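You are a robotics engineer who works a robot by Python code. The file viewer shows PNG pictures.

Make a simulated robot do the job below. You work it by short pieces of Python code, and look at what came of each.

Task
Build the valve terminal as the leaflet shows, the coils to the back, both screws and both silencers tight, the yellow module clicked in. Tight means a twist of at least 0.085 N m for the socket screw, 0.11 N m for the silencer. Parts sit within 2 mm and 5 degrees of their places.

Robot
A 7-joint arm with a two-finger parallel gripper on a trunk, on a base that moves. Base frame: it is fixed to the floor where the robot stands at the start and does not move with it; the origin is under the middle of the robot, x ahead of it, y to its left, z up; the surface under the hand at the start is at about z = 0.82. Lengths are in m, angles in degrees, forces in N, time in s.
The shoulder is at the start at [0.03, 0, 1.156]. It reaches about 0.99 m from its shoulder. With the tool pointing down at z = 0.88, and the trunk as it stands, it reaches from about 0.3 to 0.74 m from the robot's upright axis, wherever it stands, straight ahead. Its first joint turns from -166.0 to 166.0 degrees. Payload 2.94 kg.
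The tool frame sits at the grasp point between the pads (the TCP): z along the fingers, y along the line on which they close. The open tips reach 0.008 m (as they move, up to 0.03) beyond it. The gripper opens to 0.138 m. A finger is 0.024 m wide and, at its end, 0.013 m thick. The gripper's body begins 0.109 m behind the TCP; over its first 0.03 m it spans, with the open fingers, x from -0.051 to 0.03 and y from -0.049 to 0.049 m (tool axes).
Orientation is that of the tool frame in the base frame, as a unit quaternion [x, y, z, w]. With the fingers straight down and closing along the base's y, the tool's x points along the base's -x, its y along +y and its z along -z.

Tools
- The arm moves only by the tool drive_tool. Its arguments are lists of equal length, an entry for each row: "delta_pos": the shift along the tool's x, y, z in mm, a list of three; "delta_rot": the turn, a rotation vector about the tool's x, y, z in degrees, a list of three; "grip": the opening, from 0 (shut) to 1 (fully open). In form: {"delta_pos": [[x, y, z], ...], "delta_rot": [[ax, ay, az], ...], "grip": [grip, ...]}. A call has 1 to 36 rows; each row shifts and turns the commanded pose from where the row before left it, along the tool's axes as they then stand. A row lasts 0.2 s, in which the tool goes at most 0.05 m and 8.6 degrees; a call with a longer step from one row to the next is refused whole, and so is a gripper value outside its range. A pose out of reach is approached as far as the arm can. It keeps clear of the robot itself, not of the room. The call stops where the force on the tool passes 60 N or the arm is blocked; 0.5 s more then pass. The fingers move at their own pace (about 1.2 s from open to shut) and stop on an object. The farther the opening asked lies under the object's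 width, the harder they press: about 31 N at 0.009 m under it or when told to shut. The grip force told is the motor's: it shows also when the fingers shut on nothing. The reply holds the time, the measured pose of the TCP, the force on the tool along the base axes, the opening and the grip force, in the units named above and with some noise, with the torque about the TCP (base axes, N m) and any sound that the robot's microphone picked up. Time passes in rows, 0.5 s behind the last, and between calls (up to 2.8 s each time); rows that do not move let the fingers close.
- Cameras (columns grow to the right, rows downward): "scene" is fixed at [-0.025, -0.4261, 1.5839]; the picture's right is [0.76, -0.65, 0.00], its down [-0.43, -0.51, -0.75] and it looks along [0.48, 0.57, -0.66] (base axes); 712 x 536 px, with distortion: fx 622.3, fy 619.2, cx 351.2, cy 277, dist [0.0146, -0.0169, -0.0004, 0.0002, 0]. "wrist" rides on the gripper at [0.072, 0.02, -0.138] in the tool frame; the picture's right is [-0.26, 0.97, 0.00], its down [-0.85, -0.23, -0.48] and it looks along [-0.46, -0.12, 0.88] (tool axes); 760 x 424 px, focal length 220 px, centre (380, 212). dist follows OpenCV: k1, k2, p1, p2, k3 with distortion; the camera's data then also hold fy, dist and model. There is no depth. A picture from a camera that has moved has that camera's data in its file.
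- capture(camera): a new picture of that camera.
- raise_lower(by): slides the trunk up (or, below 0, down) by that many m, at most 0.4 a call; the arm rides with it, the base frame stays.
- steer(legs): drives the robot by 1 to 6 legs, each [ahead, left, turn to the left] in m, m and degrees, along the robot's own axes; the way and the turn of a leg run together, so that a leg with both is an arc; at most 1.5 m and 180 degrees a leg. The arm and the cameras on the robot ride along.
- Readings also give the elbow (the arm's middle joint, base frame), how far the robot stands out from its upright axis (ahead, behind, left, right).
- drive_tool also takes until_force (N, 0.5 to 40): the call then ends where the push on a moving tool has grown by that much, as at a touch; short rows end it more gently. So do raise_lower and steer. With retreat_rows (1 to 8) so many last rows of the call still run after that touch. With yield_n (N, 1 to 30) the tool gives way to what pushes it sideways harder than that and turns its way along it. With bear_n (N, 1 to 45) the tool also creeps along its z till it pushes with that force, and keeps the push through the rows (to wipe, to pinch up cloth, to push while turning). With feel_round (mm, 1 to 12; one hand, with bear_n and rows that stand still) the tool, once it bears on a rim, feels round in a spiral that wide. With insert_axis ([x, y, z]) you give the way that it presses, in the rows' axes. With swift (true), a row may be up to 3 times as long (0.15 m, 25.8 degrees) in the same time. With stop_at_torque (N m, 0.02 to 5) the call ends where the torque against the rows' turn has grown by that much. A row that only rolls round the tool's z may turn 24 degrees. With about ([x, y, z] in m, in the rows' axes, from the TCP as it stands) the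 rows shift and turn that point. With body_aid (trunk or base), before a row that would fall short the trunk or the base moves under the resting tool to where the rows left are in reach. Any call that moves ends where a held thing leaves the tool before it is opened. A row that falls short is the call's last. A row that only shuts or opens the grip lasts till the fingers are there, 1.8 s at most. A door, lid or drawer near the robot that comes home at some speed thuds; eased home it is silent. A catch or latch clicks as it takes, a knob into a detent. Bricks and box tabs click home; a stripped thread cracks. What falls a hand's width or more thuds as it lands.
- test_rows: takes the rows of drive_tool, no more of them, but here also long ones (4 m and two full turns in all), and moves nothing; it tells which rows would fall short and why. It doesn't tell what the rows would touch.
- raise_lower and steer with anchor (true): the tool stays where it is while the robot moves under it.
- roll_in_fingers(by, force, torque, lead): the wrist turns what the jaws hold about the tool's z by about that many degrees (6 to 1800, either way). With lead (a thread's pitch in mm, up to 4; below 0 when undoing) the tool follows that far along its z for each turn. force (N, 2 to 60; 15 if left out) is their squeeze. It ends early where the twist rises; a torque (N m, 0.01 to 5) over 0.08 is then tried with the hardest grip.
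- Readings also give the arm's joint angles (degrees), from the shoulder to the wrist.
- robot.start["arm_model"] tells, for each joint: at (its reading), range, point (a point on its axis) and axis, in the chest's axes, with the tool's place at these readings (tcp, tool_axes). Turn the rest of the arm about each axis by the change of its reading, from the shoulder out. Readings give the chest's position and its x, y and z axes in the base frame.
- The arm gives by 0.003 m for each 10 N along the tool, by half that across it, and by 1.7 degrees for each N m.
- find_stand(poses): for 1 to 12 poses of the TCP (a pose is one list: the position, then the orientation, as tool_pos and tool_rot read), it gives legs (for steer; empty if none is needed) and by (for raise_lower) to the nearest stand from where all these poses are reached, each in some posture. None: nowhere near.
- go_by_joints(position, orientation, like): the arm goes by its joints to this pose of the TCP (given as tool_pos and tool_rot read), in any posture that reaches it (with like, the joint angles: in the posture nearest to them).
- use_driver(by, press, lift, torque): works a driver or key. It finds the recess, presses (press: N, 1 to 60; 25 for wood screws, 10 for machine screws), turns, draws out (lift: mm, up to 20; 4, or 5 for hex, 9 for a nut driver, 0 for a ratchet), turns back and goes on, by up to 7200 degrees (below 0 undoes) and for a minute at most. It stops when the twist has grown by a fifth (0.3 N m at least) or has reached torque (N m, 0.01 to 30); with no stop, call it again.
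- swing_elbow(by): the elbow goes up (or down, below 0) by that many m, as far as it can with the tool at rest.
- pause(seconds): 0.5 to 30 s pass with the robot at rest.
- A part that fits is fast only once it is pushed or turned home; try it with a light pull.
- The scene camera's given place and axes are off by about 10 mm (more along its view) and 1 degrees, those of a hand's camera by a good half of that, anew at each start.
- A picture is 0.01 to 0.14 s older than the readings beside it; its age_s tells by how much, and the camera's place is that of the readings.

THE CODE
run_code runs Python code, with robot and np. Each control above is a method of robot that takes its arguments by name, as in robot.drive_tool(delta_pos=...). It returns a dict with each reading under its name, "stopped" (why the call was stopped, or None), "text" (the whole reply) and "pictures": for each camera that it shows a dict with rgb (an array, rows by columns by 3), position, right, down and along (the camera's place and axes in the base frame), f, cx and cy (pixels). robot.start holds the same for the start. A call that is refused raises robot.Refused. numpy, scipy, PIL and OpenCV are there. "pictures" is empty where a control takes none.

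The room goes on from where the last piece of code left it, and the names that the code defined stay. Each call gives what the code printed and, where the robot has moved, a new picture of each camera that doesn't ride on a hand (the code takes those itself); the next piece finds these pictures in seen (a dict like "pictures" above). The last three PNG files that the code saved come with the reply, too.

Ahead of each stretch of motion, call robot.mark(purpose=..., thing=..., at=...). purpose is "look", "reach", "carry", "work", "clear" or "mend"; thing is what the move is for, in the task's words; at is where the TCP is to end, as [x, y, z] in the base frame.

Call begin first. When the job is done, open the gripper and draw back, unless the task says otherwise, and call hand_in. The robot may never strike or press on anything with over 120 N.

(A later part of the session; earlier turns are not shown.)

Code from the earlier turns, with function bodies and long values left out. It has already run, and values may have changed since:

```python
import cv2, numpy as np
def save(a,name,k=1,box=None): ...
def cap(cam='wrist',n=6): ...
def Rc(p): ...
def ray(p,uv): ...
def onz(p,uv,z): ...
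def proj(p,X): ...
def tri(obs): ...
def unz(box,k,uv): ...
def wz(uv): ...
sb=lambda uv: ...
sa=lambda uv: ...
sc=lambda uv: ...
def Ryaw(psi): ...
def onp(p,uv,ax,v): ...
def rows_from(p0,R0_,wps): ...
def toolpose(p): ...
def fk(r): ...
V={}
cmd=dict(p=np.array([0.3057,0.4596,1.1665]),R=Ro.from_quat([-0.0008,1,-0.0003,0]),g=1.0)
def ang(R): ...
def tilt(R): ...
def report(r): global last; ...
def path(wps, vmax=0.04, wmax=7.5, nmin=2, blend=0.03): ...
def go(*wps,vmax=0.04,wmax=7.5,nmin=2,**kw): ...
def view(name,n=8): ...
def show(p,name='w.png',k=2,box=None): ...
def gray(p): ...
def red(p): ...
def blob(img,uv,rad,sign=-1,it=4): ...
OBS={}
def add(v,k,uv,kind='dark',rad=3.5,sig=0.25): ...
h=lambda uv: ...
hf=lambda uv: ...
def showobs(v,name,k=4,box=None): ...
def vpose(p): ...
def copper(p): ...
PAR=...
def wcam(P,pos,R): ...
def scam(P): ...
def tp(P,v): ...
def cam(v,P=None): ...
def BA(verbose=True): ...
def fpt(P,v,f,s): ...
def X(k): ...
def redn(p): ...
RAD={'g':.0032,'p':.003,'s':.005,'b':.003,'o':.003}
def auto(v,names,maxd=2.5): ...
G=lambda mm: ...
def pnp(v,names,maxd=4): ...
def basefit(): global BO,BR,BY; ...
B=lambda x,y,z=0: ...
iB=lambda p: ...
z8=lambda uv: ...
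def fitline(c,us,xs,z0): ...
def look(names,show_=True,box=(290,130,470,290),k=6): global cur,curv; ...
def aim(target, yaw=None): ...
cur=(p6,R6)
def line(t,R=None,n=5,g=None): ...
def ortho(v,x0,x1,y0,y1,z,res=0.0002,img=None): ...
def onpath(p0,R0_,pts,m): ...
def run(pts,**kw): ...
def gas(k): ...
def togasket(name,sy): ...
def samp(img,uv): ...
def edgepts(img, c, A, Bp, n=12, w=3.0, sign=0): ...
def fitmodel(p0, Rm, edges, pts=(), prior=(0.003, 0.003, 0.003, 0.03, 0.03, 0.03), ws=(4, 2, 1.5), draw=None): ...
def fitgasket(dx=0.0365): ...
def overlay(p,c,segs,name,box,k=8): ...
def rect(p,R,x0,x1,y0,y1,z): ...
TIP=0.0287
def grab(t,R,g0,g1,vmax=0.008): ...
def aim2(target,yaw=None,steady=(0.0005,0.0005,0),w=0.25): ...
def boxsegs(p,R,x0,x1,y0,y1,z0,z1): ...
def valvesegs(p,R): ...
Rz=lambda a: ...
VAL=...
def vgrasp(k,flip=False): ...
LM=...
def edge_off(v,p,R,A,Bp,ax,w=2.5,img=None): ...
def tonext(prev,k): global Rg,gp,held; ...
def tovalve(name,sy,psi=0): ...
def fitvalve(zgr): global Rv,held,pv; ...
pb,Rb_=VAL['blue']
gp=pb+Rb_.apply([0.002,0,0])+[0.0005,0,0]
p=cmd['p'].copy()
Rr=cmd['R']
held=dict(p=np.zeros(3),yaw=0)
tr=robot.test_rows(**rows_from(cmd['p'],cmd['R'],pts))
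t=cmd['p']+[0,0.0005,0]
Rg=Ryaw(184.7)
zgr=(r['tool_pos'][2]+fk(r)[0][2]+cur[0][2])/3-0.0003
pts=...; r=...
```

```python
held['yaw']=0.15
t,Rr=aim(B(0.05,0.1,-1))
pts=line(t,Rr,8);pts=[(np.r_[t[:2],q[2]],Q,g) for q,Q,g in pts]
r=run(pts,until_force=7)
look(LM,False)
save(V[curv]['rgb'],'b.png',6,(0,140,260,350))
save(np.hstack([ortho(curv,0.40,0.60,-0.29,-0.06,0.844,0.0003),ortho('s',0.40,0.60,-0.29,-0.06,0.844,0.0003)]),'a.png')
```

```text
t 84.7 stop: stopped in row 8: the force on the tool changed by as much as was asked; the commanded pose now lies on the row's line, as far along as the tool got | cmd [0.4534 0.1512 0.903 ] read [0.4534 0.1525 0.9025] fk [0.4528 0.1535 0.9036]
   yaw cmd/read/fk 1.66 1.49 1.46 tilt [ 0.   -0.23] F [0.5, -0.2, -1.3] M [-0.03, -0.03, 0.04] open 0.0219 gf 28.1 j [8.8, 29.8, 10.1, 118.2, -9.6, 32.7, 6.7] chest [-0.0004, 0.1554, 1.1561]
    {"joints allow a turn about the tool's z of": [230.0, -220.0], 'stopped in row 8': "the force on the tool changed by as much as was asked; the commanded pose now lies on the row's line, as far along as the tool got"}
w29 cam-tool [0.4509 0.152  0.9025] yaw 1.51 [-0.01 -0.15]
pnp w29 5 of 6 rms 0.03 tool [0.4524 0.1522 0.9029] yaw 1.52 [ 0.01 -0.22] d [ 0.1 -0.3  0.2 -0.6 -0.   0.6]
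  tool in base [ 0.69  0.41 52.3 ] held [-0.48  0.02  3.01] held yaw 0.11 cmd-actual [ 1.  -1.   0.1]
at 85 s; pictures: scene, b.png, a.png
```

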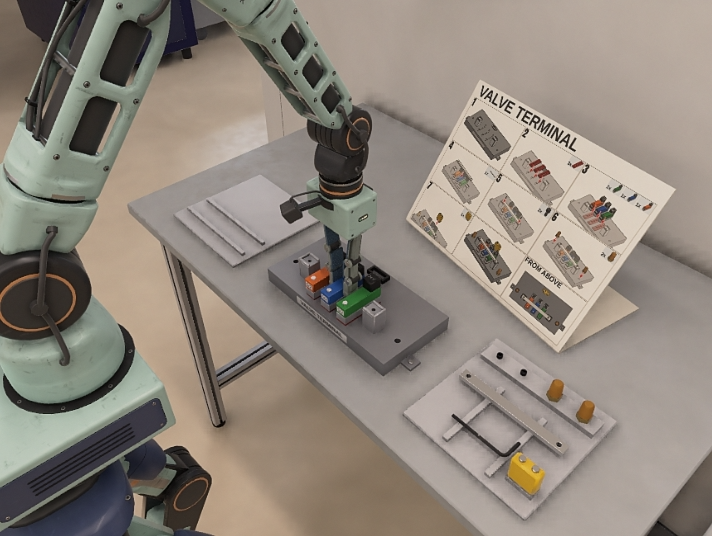

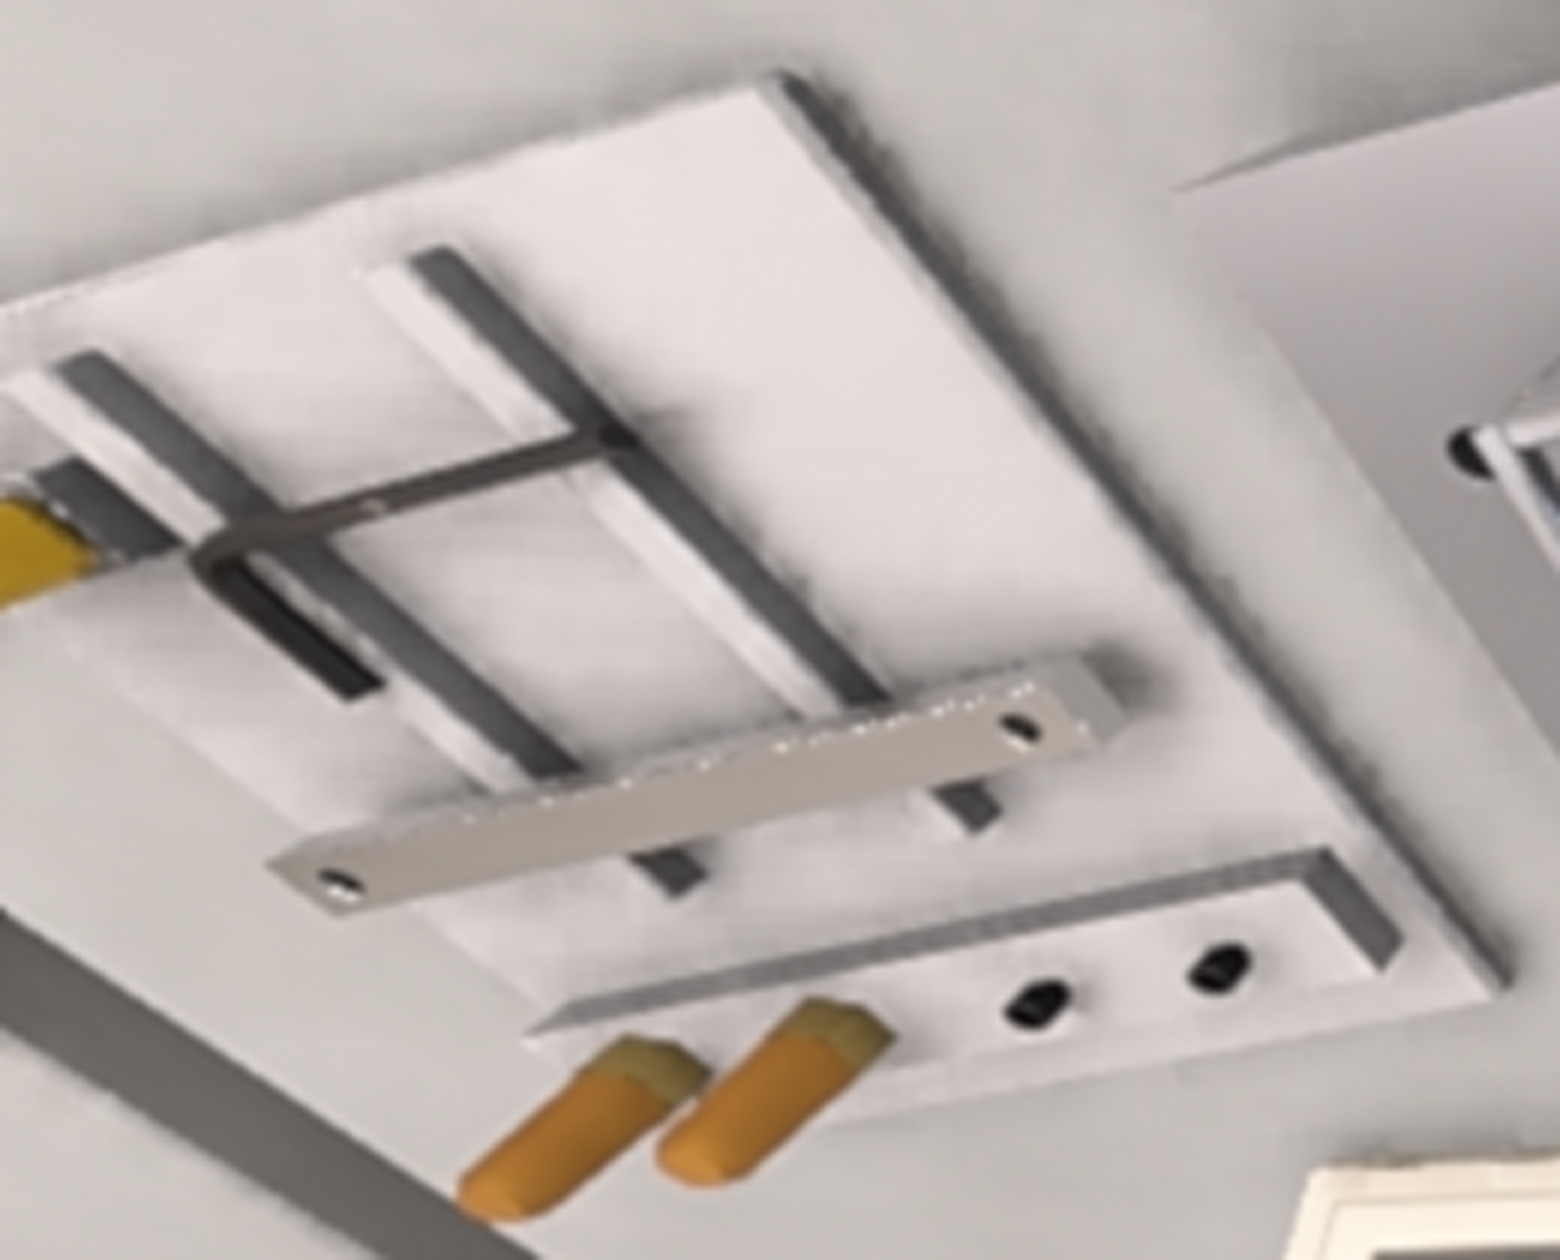

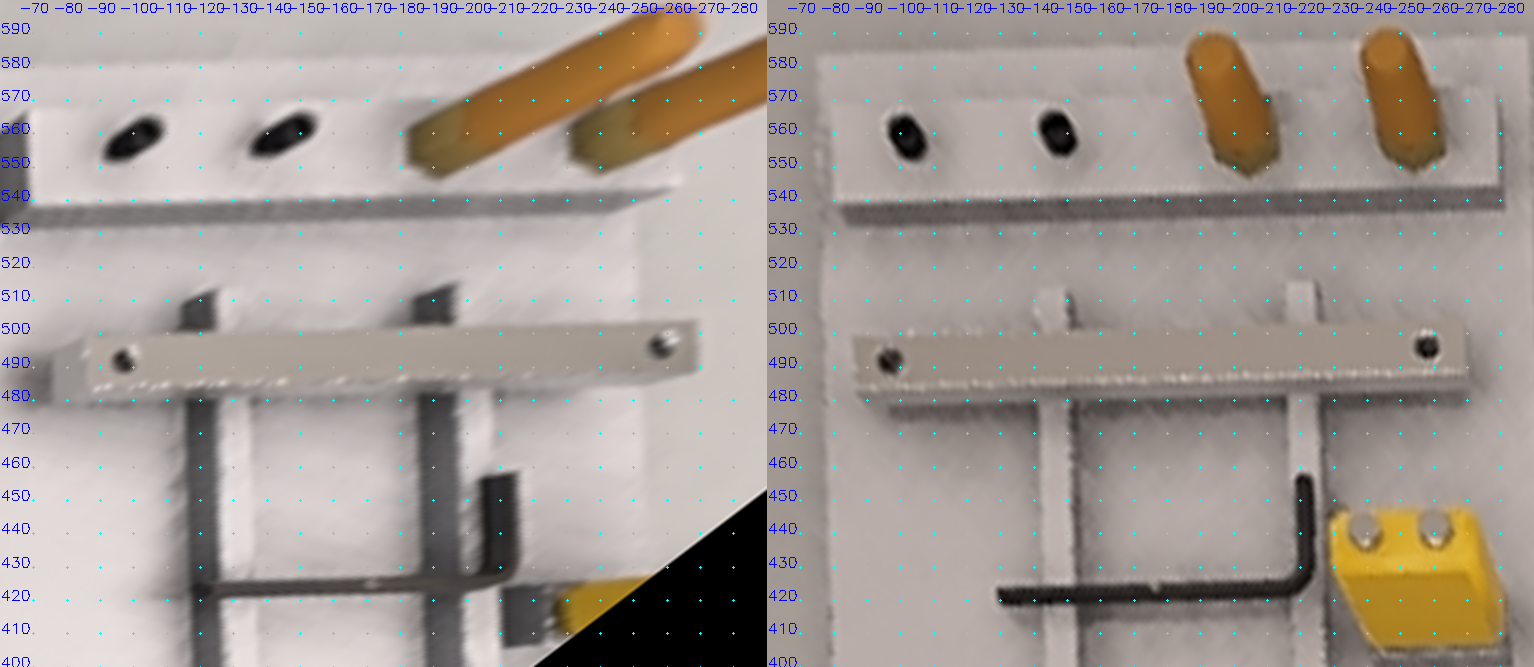

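```python
bc=(X('barL')+X('barR'))/2;bd=X('barL')-X('barR');bd/=np.linalg.norm(bd);by=np.degrees(np.arctan2(-bd[0],bd[1]));print(bc,by)
gp=bc-bd*0.018;gp[2]=0.8443-0.006+TIP;Rg=Ryaw(by-90)
p=cmd['p'].copy();Rr=cmd['R']
robot.mark(purpose='clear',thing='blue valve',at=p.tolist())
r=run([(p-[0,0,0.0004],Rr,G(25.5))])
held=dict(p=np.zeros(3),yaw=0)
robot.mark(purpose='reach',thing='clamp bar',at=gp.tolist())
pts=path([(p+[0,0,0.038],Rr,G(25.5)),(p+[0.002,-0.02,0.058],Ryaw(-5),G(26)),([0.478,-0.04,0.955],Ryaw(-55),G(30)),(gp+[-0.001,0.012,0.048],Rg,G(30)),(gp+[0.0007,0,0.015],Rg,G(30))],vmax=0.034,wmax=8.4)
r=run(pts+[pts[-1]])
look('scr1 scr2 silR postR'.split(),False);show(V[curv])
save(ortho(curv,0.40,0.60,-0.29,-0.06,0.8443,0.0002),'a.png')
```

```text
[ 0.4935 -0.1774  0.8443] 1.5026526748316977
t 85.3 stop: None | cmd [0.4534 0.1512 0.9026] read [0.453  0.1531 0.9002] fk [0.4528 0.1535 0.903 ]
   yaw cmd/read/fk 1.66 1.49 1.55 tilt [ 0.   -0.23] F [0.3, -0.2, -0.9] M [0.0, 0.0, 0.0] open 0.0254 gf 0.1 j [8.8, 29.9, 10.1, 118.2, -9.7, 32.6, 6.7] chest [-0.0004, 0.1555, 1.1562]
    {"joints allow a turn about the tool's z of": [230.0, -220.0]}
t 88.8 stop: None | cmd [ 0.4947 -0.1954  0.882 ] read [ 0.4929 -0.1942  0.8797] fk [ 0.4924 -0.1934  0.881 ]
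   yaw cmd/read/fk -88.50 -88.87 -89.02 tilt [0.08 0.08] F [-0.4, -1.2, -0.1] M [-0.01, 0.02, -0.04] open 0.0284 gf 0.1 j [29.3, 50.5, -12.1, 82.2, 12.5, 48.7, 43.7] chest [-0.0005, 0.1554, 1.1562]
    {"joints allow a turn about the tool's z of": [150.0, -260.0]}
w30 cam-tool [ 0.4934 -0.1939  0.8811] yaw -88.91 [0.07 0.13]
pnp w30 2 of 4 rms 0.00 tool [ 0.493  -0.1939  0.8805] yaw -88.93 [0.04 0.1 ] d [ 0. -0.  0.  0.  0. -0.]
  tool in base [  31.87 -346.65   29.94] held [  31.87 -346.65   29.94] held yaw -90.49 cmd-actual [ 1.7 -1.5  1.5]
at 89 s; pictures: scene, w.png, a.png
```

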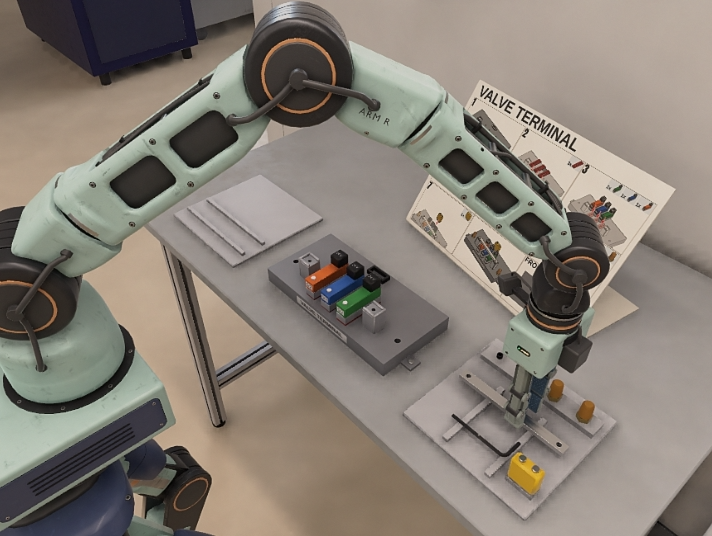

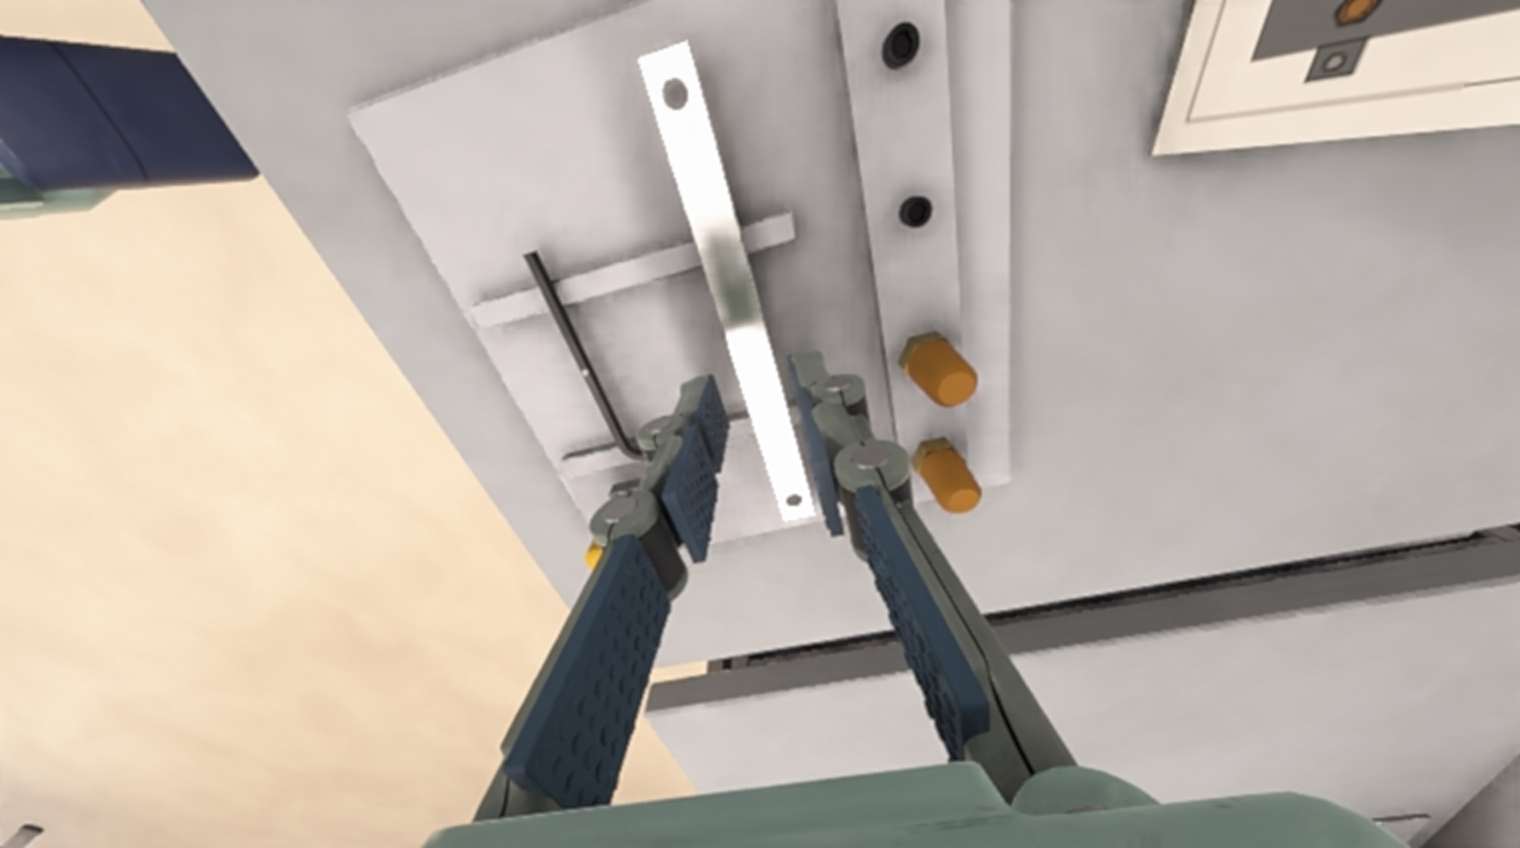

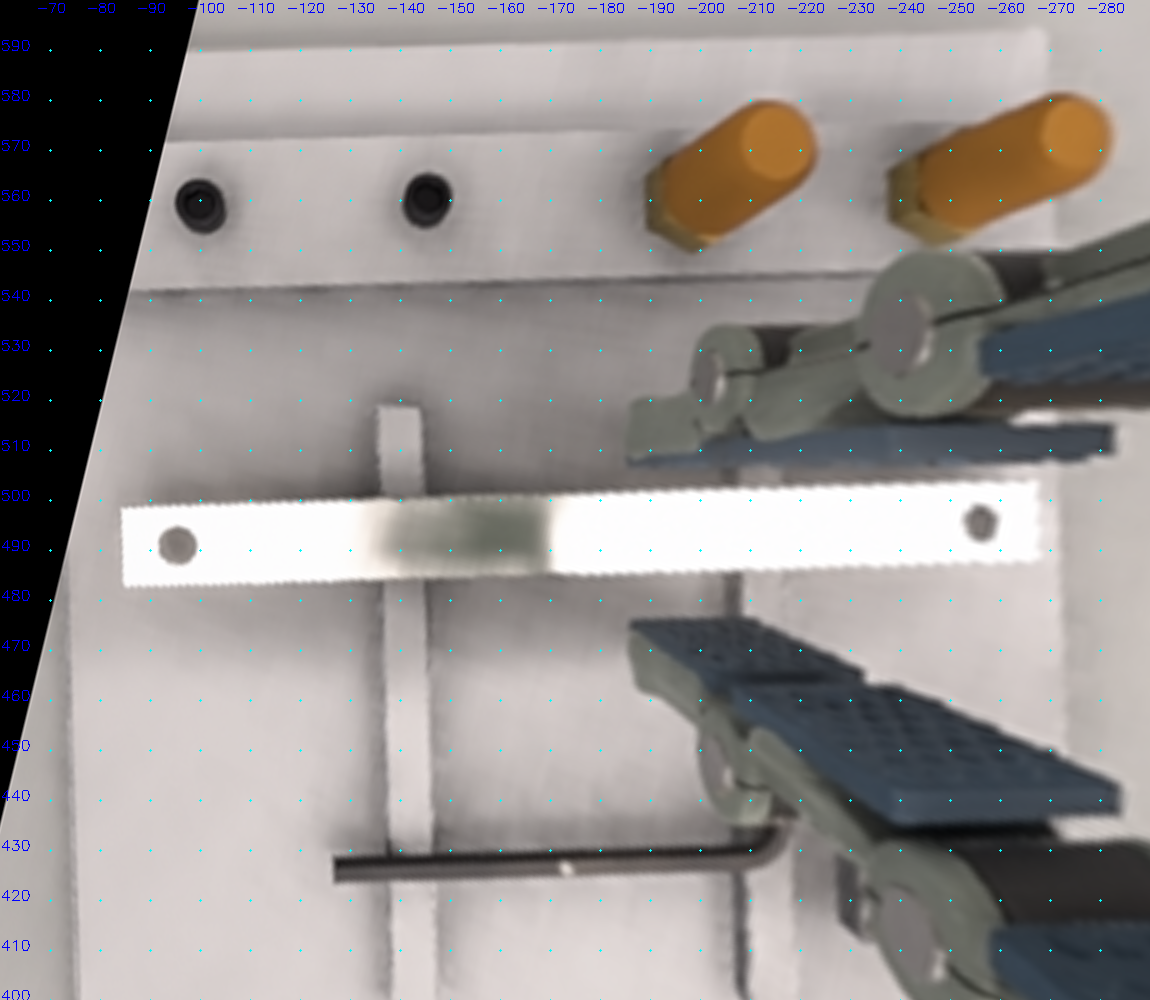

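```python
t=cmd['p'].copy();t[2]=0.8443-0.006+TIP+0.0003;t[0]+=0.0003;t[1]+=0.0005;Rg=Ryaw(by-90+0.35)
r=grab(t,Rg,27,5)
look('scr1 scr2'.split(),False);vbar=curv;zgr=cur[0][2]
if r['gripper_force']>5 and r['opening']>0.012:
    g=cmd['g'];Rb=Ryaw(BY-90+0.3);tt=B(-6,-18,36.6+8+22.7+12)+[0.001,-0.0005,0]
    robot.mark(purpose='carry',thing='clamp bar',at=(tt-[0,0,0.012]).tolist())
    pts=path([(t+[0,0,0.04],Rg,g),(t+[-0.006,0.03,0.085],Rg,g),([0.462,-0.02,0.965],Rb,g),(tt+[0.001,-0.025,0.032],Rb,g),(tt+[0,-0.002,0.014],Rb,g),(tt,Rb,g)],vmax=0.028)
    r=run(pts+[pts[-1]]*2)
    held=dict(p=np.zeros(3),yaw=0)
    look('silL silR scr1 scr2'.split(),False);show(V[curv])
```

```text
t 90.7 stop: None | cmd [ 0.495  -0.1949  0.8673] read [ 0.4939 -0.1925  0.866 ] fk [ 0.4937 -0.192   0.8676]
   yaw cmd/read/fk -88.15 -88.38 -88.41 tilt [0.08 0.08] F [0.2, 0.2, 0.5] M [-0.02, 0.0, 0.0] open 0.0164 gf 31.0 j [29.4, 51.8, -11.7, 82.2, 12.7, 47.3, 43.1] chest [-0.0005, 0.1554, 1.1562]
    {'mean force': [0.41, -0.08, 0.21], "joints allow a turn about the tool's z of": [150.0, -260.0]}
w31 cam-tool [ 0.4925 -0.193   0.8658] yaw -88.39 [0.04 0.09]
pnp w31 1 of 2 rms 0.02 tool [ 0.4935 -0.1948  0.8666] yaw -88.40 [0.07 0.09] d [ 0.2 -2.2  0.3 -0.  -0.  -0.2]
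  tool in base [  32.29 -347.58   15.97] held [  32.29 -347.58   15.97] held yaw -89.96 cmd-actual [ 1.5 -0.   0.7]
t 94.9 stop: None | cmd [0.4472 0.1331 0.9299] read [0.446  0.1343 0.9278] fk [0.4456 0.1356 0.9292]
   yaw cmd/read/fk -88.14 -88.38 -88.41 tilt [0. 0.] F [0.6, -0.8, -2.3] M [-0.03, 0.0, -0.03] open 0.0164 gf 31.1 j [-5.9, 25.8, -10.2, 119.1, 7.6, 35.7, 79.0] chest [-0.0004, 0.1554, 1.1562]
    {'mean force': [-0.04, 0.05, -1.86], "joints allow a turn about the tool's z of": [140.0, -310.0]}
w32 cam-tool [0.4456 0.134  0.9285] yaw -88.36 [-0.06  0.08]
pnp w32 3 of 4 rms 0.15 tool [0.4461 0.134  0.9297] yaw -88.30 [-0.01  0.  ] d [ 0.3 -0.4  1.3 -0.5 -0.2  1.5]
  tool in base [ -6.1  -17.59  79.08] held [ -6.1  -17.59  79.08] held yaw -89.86 cmd-actual [ 1.1 -0.9  0.2]
at 95 s; pictures: scene, w.png
```

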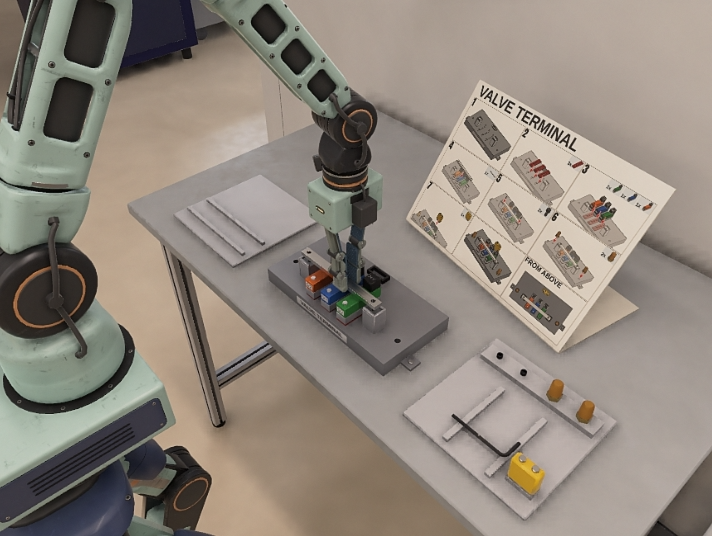

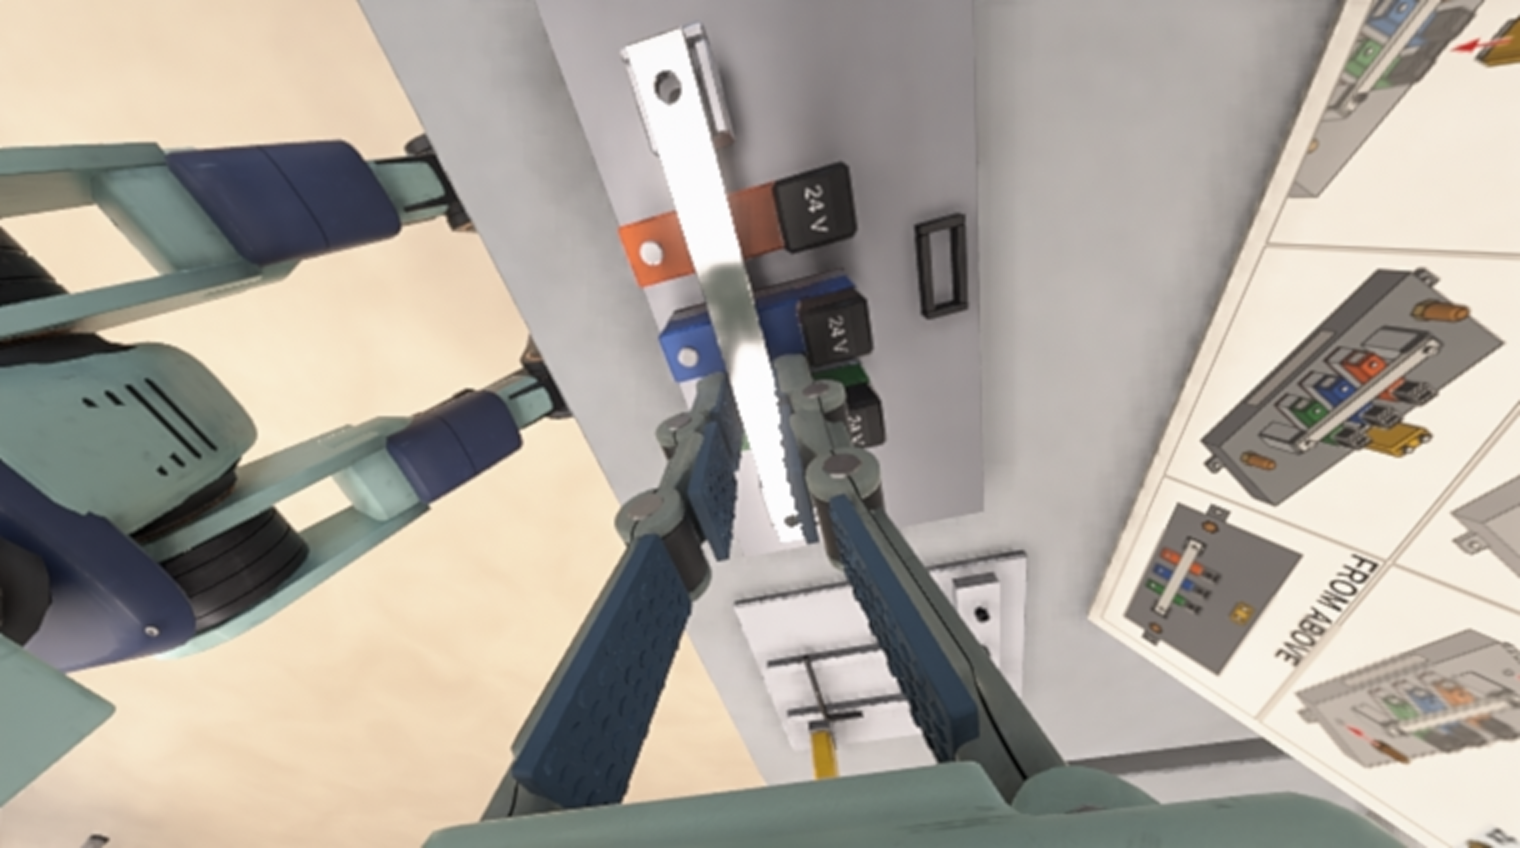

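```python
def contrast(img,uv,rad,sign):
    a=np.linspace(0,2*np.pi,24,endpoint=False);ring=samp(img,(uv+rad*1.15*np.stack([np.cos(a),np.sin(a)],1))[None])[0]
    return sign*(samp(img,np.array(uv)[None,None])[0,0]-np.median(ring))
def auto(v,names,maxd=2.5):
    c=cam(v)
    for k in names:
        OBS.pop((v,k),None)
        uv=proj(c,X(k))[0];d=(X(k)-c['position'])@c['along']
        kind='white' if k.endswith('btn') else 'dark'
        rad=(0.004 if kind=='white' else RAD[k[0]])*c['f']/d*1.15+1.8
        if d<0 or not(rad<uv[0]<759-rad and rad<uv[1]<423-rad): continue
        img=V[v]['rgb'].min(2) if kind=='white' else gray(V[v]);sg=1 if kind=='white' else -1
        u=blob(img,uv,rad,sg,6)
        if np.linalg.norm(u-uv)<maxd and contrast(img,u,rad,sg)>35: OBS[(v,k)]=(u,0.25)
for k,sy,vs,dz in (('Obtn',40,('w25','w26','w28','w29'),0),('Gbtn',-40,('w26','w28','w29'),0),('Bbtn',0,('w29',),0.5)):
    ob=[(cam(v),blob(V[v]['rgb'].min(2),proj(cam(v),B(-30,sy,39.7))[0],10,1,8)) for v in vs]
    ps=[onz(c,u,BO[2]+(39.7+dz)/1000) for c,u in ob];print(k,[iB(q) for q in ps],iB(tri(ob)[0]) if len(ob)>1 else '')
    PAR['X_'+k]=np.mean(ps,0)-[0,0,dz/1000]
cur=pnp('w32','Obtn Bbtn scr1'.split());print(iB(cur[0]))
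c=cam('w32')
print('base edges',edge_off('w32',BO,BR,(-50,60,0),(-50,115,0),0),edge_off('w32',BO,BR,(99.5,-140,0),(99.5,90,0),0))
zt=cur[0][2]-(V['w31']['vp'][0][2]-0.845)
for dz in (-0.001,0,0.001):
    a=onz(c,h((667.5,87)),zt+dz);b=onz(c,h((793,520)),zt+dz);print(iB(a),iB(b))
pb_=B(-6,0,(zt-BO[2])*1000)
print('bar sides',edge_off('w32',pb_,BR,(-8,-5,0),(-8,60,0),0),edge_off('w32',pb_,BR,(8,-5,0),(8,60,0),0),edge_off('w32',pb_,BR,(-8,-88,0),(-8,-45,0),0),sep='\n')
print('ends',edge_off('w32',pb_,BR,(-5,91,0),(5,91,0),1),edge_off('w32',pb_,BR,(-5,-91,0),(2,-91,0),1,w=1.5))
segs=boxsegs(pb_,BR,-8,8,-91,91,-8,0)
overlay(V['w32'],c,[[X('postL')]],'b.png',(295,0,395,100),9)
Sx=cap('scene',8);overlay(Sx,cam('s'),segs,'a.png',(285,235,400,345),9)
```

```text
Obtn [array([-30.21,  40.32,  39.7 ]), array([-30.22,  40.34,  39.7 ]), array([-30.31,  40.41,  39.7 ]), array([-30.31,  40.39,  39.7 ])] [-30.19  40.44  39.41]
Gbtn [array([-30.44, -39.61,  39.7 ]), array([-30.35, -39.86,  39.7 ]), array([-30.3 , -39.71,  39.7 ])] [-30.5  -39.55  40.25]
Bbtn [array([-30.4 ,  -0.05,  40.2 ])] 
pnp w32 3 of 3 rms 0.16 tool [0.4467 0.1346 0.9292] yaw -88.45 [ 0.01 -0.05] d [ 1.   0.2  0.9 -1.3 -0.5 -1.2]
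[ -5.45 -16.94  78.63]
base edges [-49.4 -49.3 -49.4 -49.4 -49.4 -49.6 -49.4 -49.4 -49.4 -49.5 -49.5 -49.5] [100.6 101.  100.8 100.7 101.1 100.6 100.9 100.7 101.  100.  100.3  99.5]
[-5.52 80.76 56.4 ] [ -5.46 -79.23  56.4 ]
[-5.4  80.56 57.4 ] [ -5.34 -78.37  57.4 ]
[-5.27 80.36 58.4 ] [ -5.21 -77.51  58.4 ]
bar sides
[-7.1 -7.4 -7.8 -7.5 -7.5 -7.9 -7.3 -7.5 -7.6 -7.5 -7.3 -7.6]
[8.3 8.4 8.6 8.6 8.7 8.9 8.3 8.5 8.5 8.4 8.6 8.6]
[-7.8 -7.8 -8.5 -8.6 -8.6 -8.6 -8.9 -8.8 -7.9 -7.9 -7.9 -7.7]
ends [91.6 91.5 91.5 91.5 91.5 91.5 91.5 91.5 91.4 91.5 91.4 91.5] [-90.1 -90.3 -90.3 -90.3 -90.  -89.8 -89.8 -90.  -90.2 -90.3 -90.4 -90.4]
at 95 s; pictures: b.png, a.png
```

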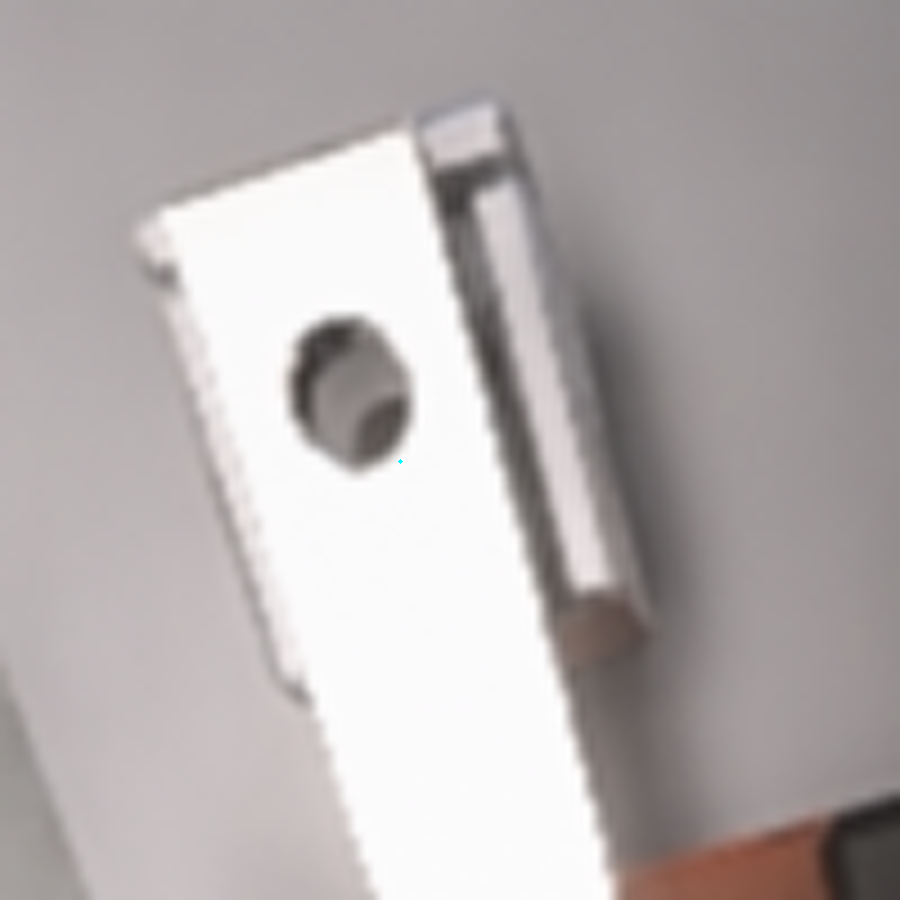

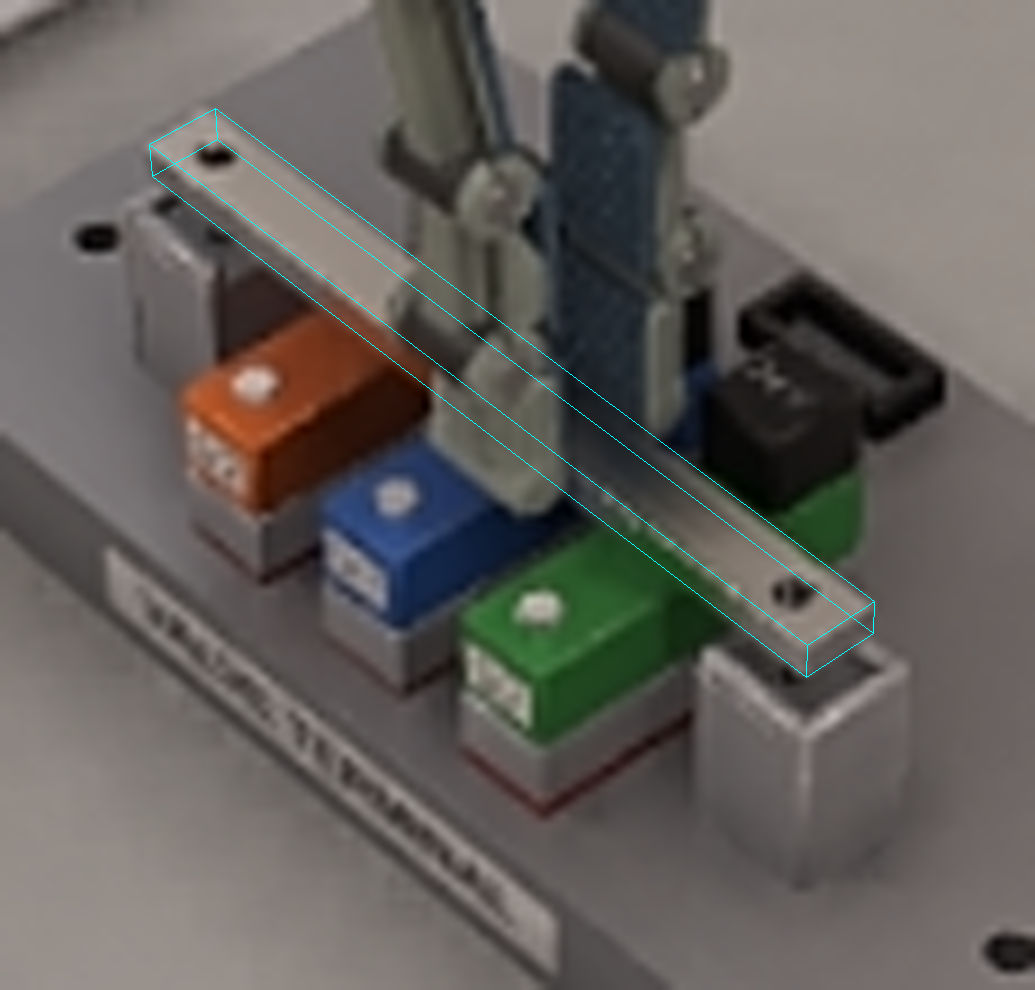

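```python
p,R=cur;held=dict(p=R.inv().apply(B(-5.5,0.6,56.6-8)-p),yaw=90)
t=cmd['p']+BR.apply([-0.0002,-0.0006,-0.0155]);Rr=cmd['R']
pts=line(t,Rr,6);pts=[(np.r_[t[:2],q[2]],Q,g) for q,Q,g in pts]
r=run(pts,until_force=7)
look('Obtn Bbtn scr1'.split(),False)
overlay(V[curv],cam(curv),[[X('postL')]],'b.png',(290,0,390,100),8)
Sx=cap('scene',8);save(Sx['rgb'],'a.png',8,(285,235,400,345))
```

```text
t 96.9 stop: stopped in row 6: the force on the tool changed by as much as was asked; the commanded pose now lies on the row's line, as far along as the tool got | cmd [0.447  0.1325 0.9185] read [0.4473 0.1337 0.919 ] fk [0.4466 0.1349 0.9182]
   yaw cmd/read/fk -88.14 -88.38 -88.26 tilt [0. 0.] F [-0.3, 0.8, 0.5] M [0.0, -0.01, 0.07] open 0.0164 gf 30.9 j [-5.4, 27.3, -9.8, 119.1, 8.1, 34.2, 78.3] chest [-0.0005, 0.1555, 1.1561]
    {"joints allow a turn about the tool's z of": [140.0, -310.0], 'stopped in row 6': "the force on the tool changed by as much as was asked; the commanded pose now lies on the row's line, as far along as the tool got"}
w33 cam-tool [0.446 0.135 0.917] yaw -88.34 [-0.04  0.1 ]
pnp w33 3 of 3 rms 0.14 tool [0.4476 0.1335 0.9181] yaw -88.39 [ 0.02 -0.01] d [ 1.  -1.   0.1 -1.1 -0.4 -1. ]
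  tool in base [ -4.64 -18.1   67.54] held [-4.71 -0.54 37.52] held yaw 0.05 cmd-actual [-0.5 -1.   0.3]
at 97 s; pictures: scene, b.png, a.png
```

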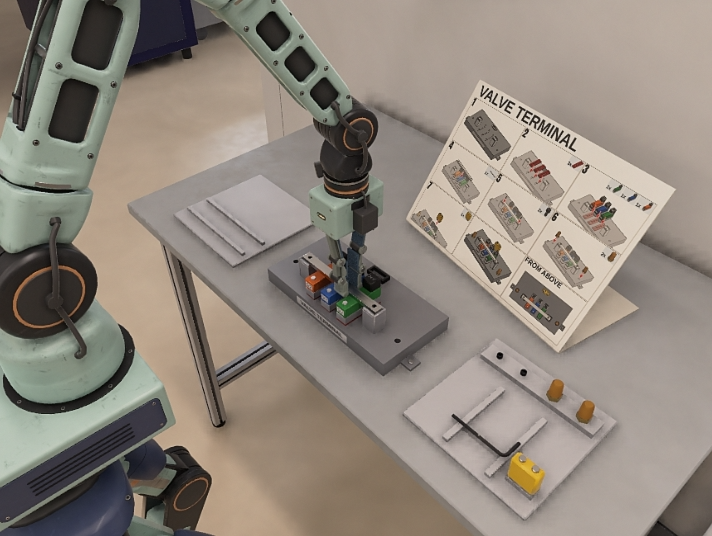

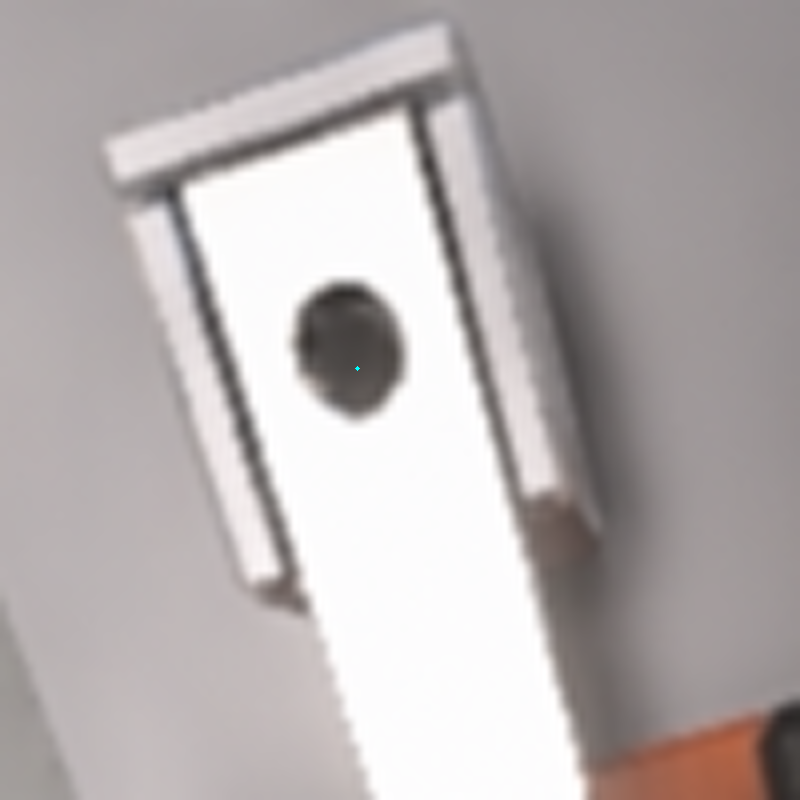

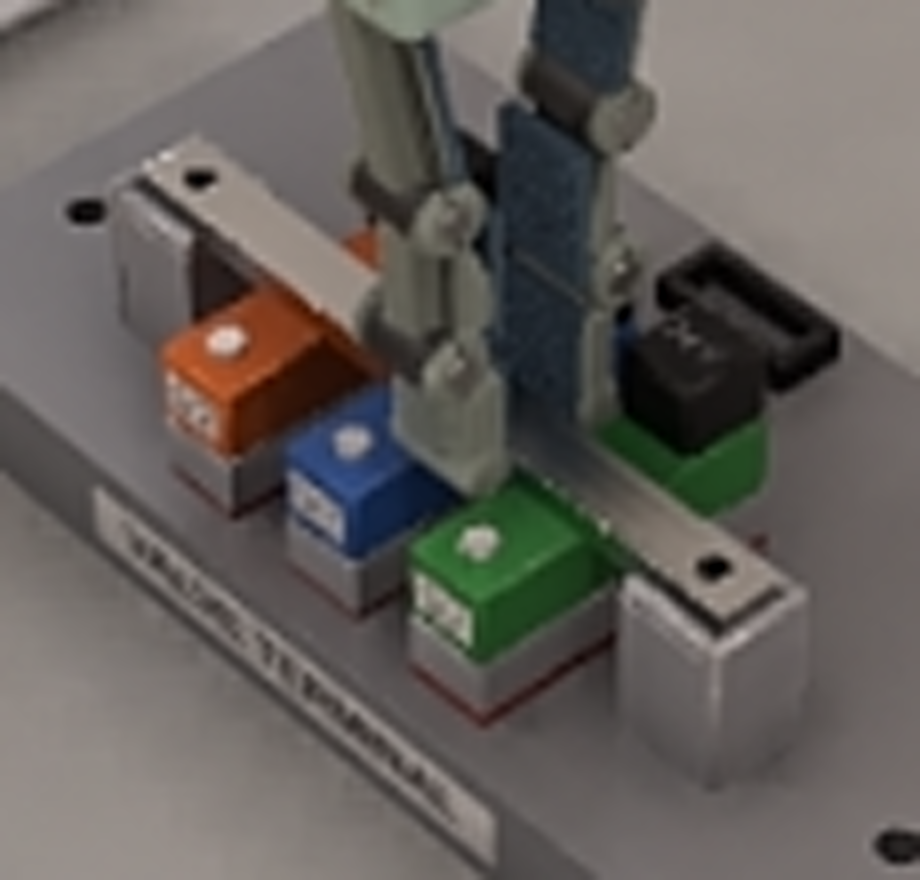

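```python
def orthoB(v,x0,x1,y0,y1,z,res=0.1,img=None,c=None,step=5):
    xs=np.arange(x1,x0,-res);ys=np.arange(y1,y0,-res);Y,Xx=np.meshgrid(ys,xs)
    P=BO+BR.apply(np.stack([Xx.ravel(),Y.ravel(),np.full(Xx.size,z)],1)/1000)
    uv=proj(c or cam(v),P).reshape(Xx.shape+(2,)).astype(np.float32)
    a=np.clip(samp(V[v]['rgb'] if img is None else img,uv),0,255).astype(np.uint8).copy()
    for x in np.arange(np.ceil(x0/step),x1/step)*step:
        i=int(round((x1-x)/res));cv2.putText(a,'%d'%x,(0,i+4),0,0.45,(0,0,255),1)
        for y in np.arange(np.ceil(y0/step),y1/step)*step: cv2.circle(a,(int(round((y1-y)/res)),i),1,(0,200,255),-1)
    for y in np.arange(np.ceil(y0/step),y1/step)*step: cv2.putText(a,'%d'%y,(int(round((y1-y)/res))-10,12),0,0.45,(0,0,255),1)
    return a
save(np.hstack([orthoB(curv,-26,14,62,102,44,0.07),orthoB('s',-26,14,-102,-62,44,0.07,Sx['rgb']),orthoB('w23',-26,14,62,102,44,0.07)]),'a.png')
print('base edges',edge_off(curv,BO,BR,(-50,60,0),(-50,105,0),0),edge_off(curv,BO,BR,(99.5,-140,0),(99.5,80,0),0))
print(iB(onz(cam('s'),blob(gray(Sx),unz((285,235),8,(714,567)),4),BO[2]+.045)),iB(onz(cam('s'),blob(gray(Sx),unz((285,235),8,(199,178)),3.5),BO[2]+.045)))
```

```text
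base edges [-49.2 -49.3 -49.5 -49.4 -49.4 -49.6 -49.4 -49.6 -49.4 -49.5 -49.5 -49.5] [100.1 100.5 100.5 100.8 100.9 101.1 101.2 100.8 100.8 100.2 100.5 100.1]
[ -5.06 -80.67  45.  ] [-5.54 79.9  45.  ]
at 97 s; pictures: a.png
```

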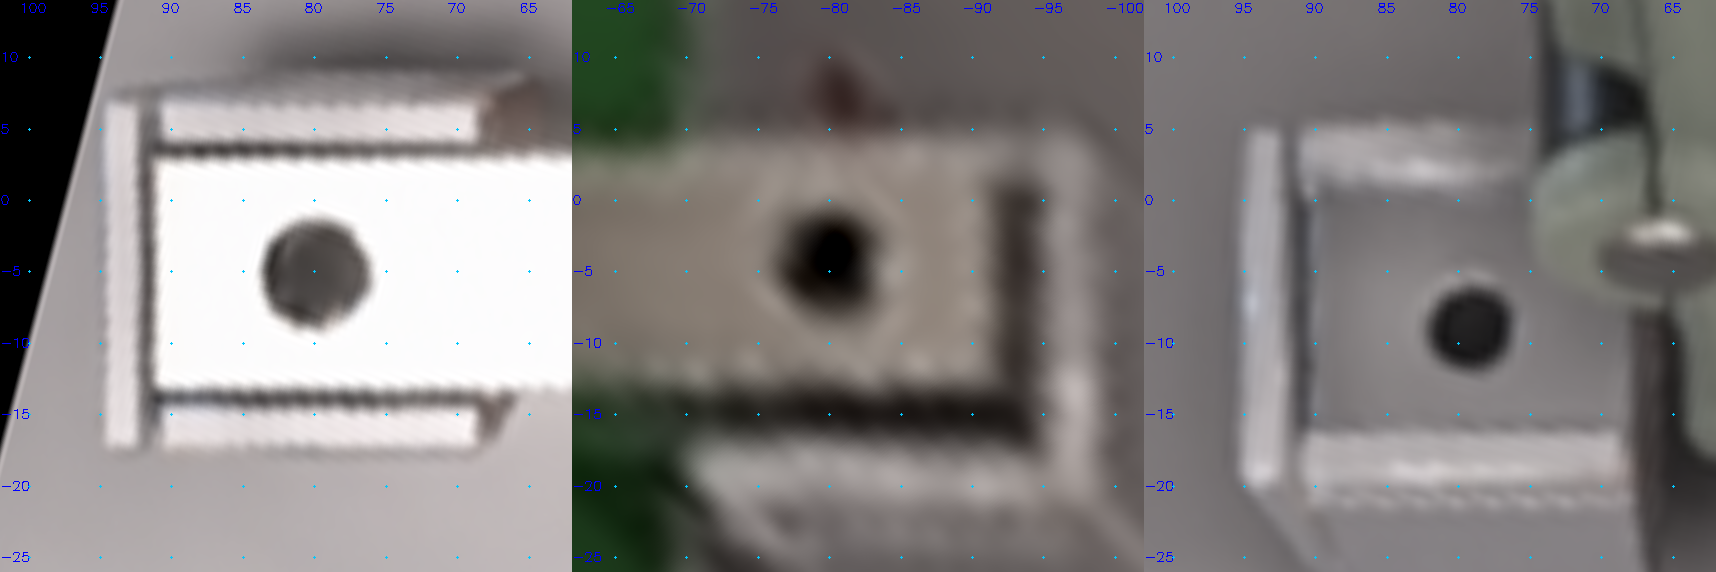

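```python
gp=np.array([0.559,-0.1003,0.8455+TIP]);Rg=Ryaw(BY)
p=cmd['p'].copy();Rr=cmd['R']
robot.mark(purpose='clear',thing='clamp bar',at=p.tolist())
r=run([(p,Rr,G(20.5))])
held=dict(p=np.zeros(3),yaw=0)
robot.mark(purpose='reach',thing='first socket screw',at=(gp-[0,0,0.005]).tolist())
pts=path([(p+[-0.0005,0,0.022],Rr,G(20.5)),(p+[0.0,-0.02,0.04],Ryaw(-82),G(20.5)),([0.52,-0.02,0.95],Ryaw(-25),G(24)),(gp+[-0.004,0.008,0.04],Rg,G(24)),(gp+[0.001,-0.001,0.008],Rg,G(24))],vmax=0.03,wmax=8.4)
r=run(pts+[pts[-1]])
look('silR Gbtn Bbtn Obtn'.split(),False);show(V[curv]);save(V[curv]['rgb'],'b.png',10,(300,150,440,250))
```

```text
t 97.5 stop: None | cmd [0.447  0.1325 0.9185] read [0.4467 0.1347 0.9165] fk [0.4465 0.134  0.9184]
   yaw cmd/read/fk -88.14 -88.38 -88.35 tilt [0. 0.] F [-1.1, 0.0, 0.6] M [-0.03, 0.02, 0.02] open 0.0204 gf 0.1 j [-5.4, 27.3, -9.9, 119.1, 8.1, 34.2, 78.3] chest [-0.0006, 0.1554, 1.1562]
    {'mean force': [-1.03, 0.31, 0.24], "joints allow a turn about the tool's z of": [140.0, -310.0]}
t 101.1 stop: None | cmd [ 0.56   -0.1013  0.8822] read [ 0.558  -0.1003  0.8789] fk [ 0.5584 -0.0989  0.8796]
   yaw cmd/read/fk 1.56 1.49 1.64 tilt [-0.    0.23] F [-0.3, -0.4, -0.3] M [0.03, 0.0, 0.02] open 0.0236 gf 0.0 j [30.3, 51.2, 7.1, 80.2, -7.3, 49.1, -22.6] chest [-0.0005, 0.1555, 1.1562]
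    {"joints allow a turn about the tool's z of": [230.0, -180.0]}
w34 cam-tool [ 0.5574 -0.0999  0.8785] yaw 1.59 [-0.11  0.02]
Traceback (most recent call last):
  File "code19", line 8, in look
    cur=pnp(v,names);curv=v
  File "code16", line 12, in pnp
    s=least_squares(res,PAR['d_'+v],x_scale=0.001);PAR['d_'+v]=s.x
  File "code16", line 10, in res
    e=(proj(cam(v,P),np.array([X(k) for k in ks]))-np.array([OBS[(v,k)][0] for k in ks])).ravel()/0.2
       ~~~~^^^^^^^^^^^^^^^^^^^^^^^^^^^^^^^^^^^^^^^
  File "code4", line 15, in proj
    X=np.atleast_2d(X); c=(X-p['position'])@Rc(p)
                           ~^~~~~~~~~~~~~~
ValueError: operands could not be broadcast together with shapes (1,0) (3,)
at 101 s; pictures: scene
```

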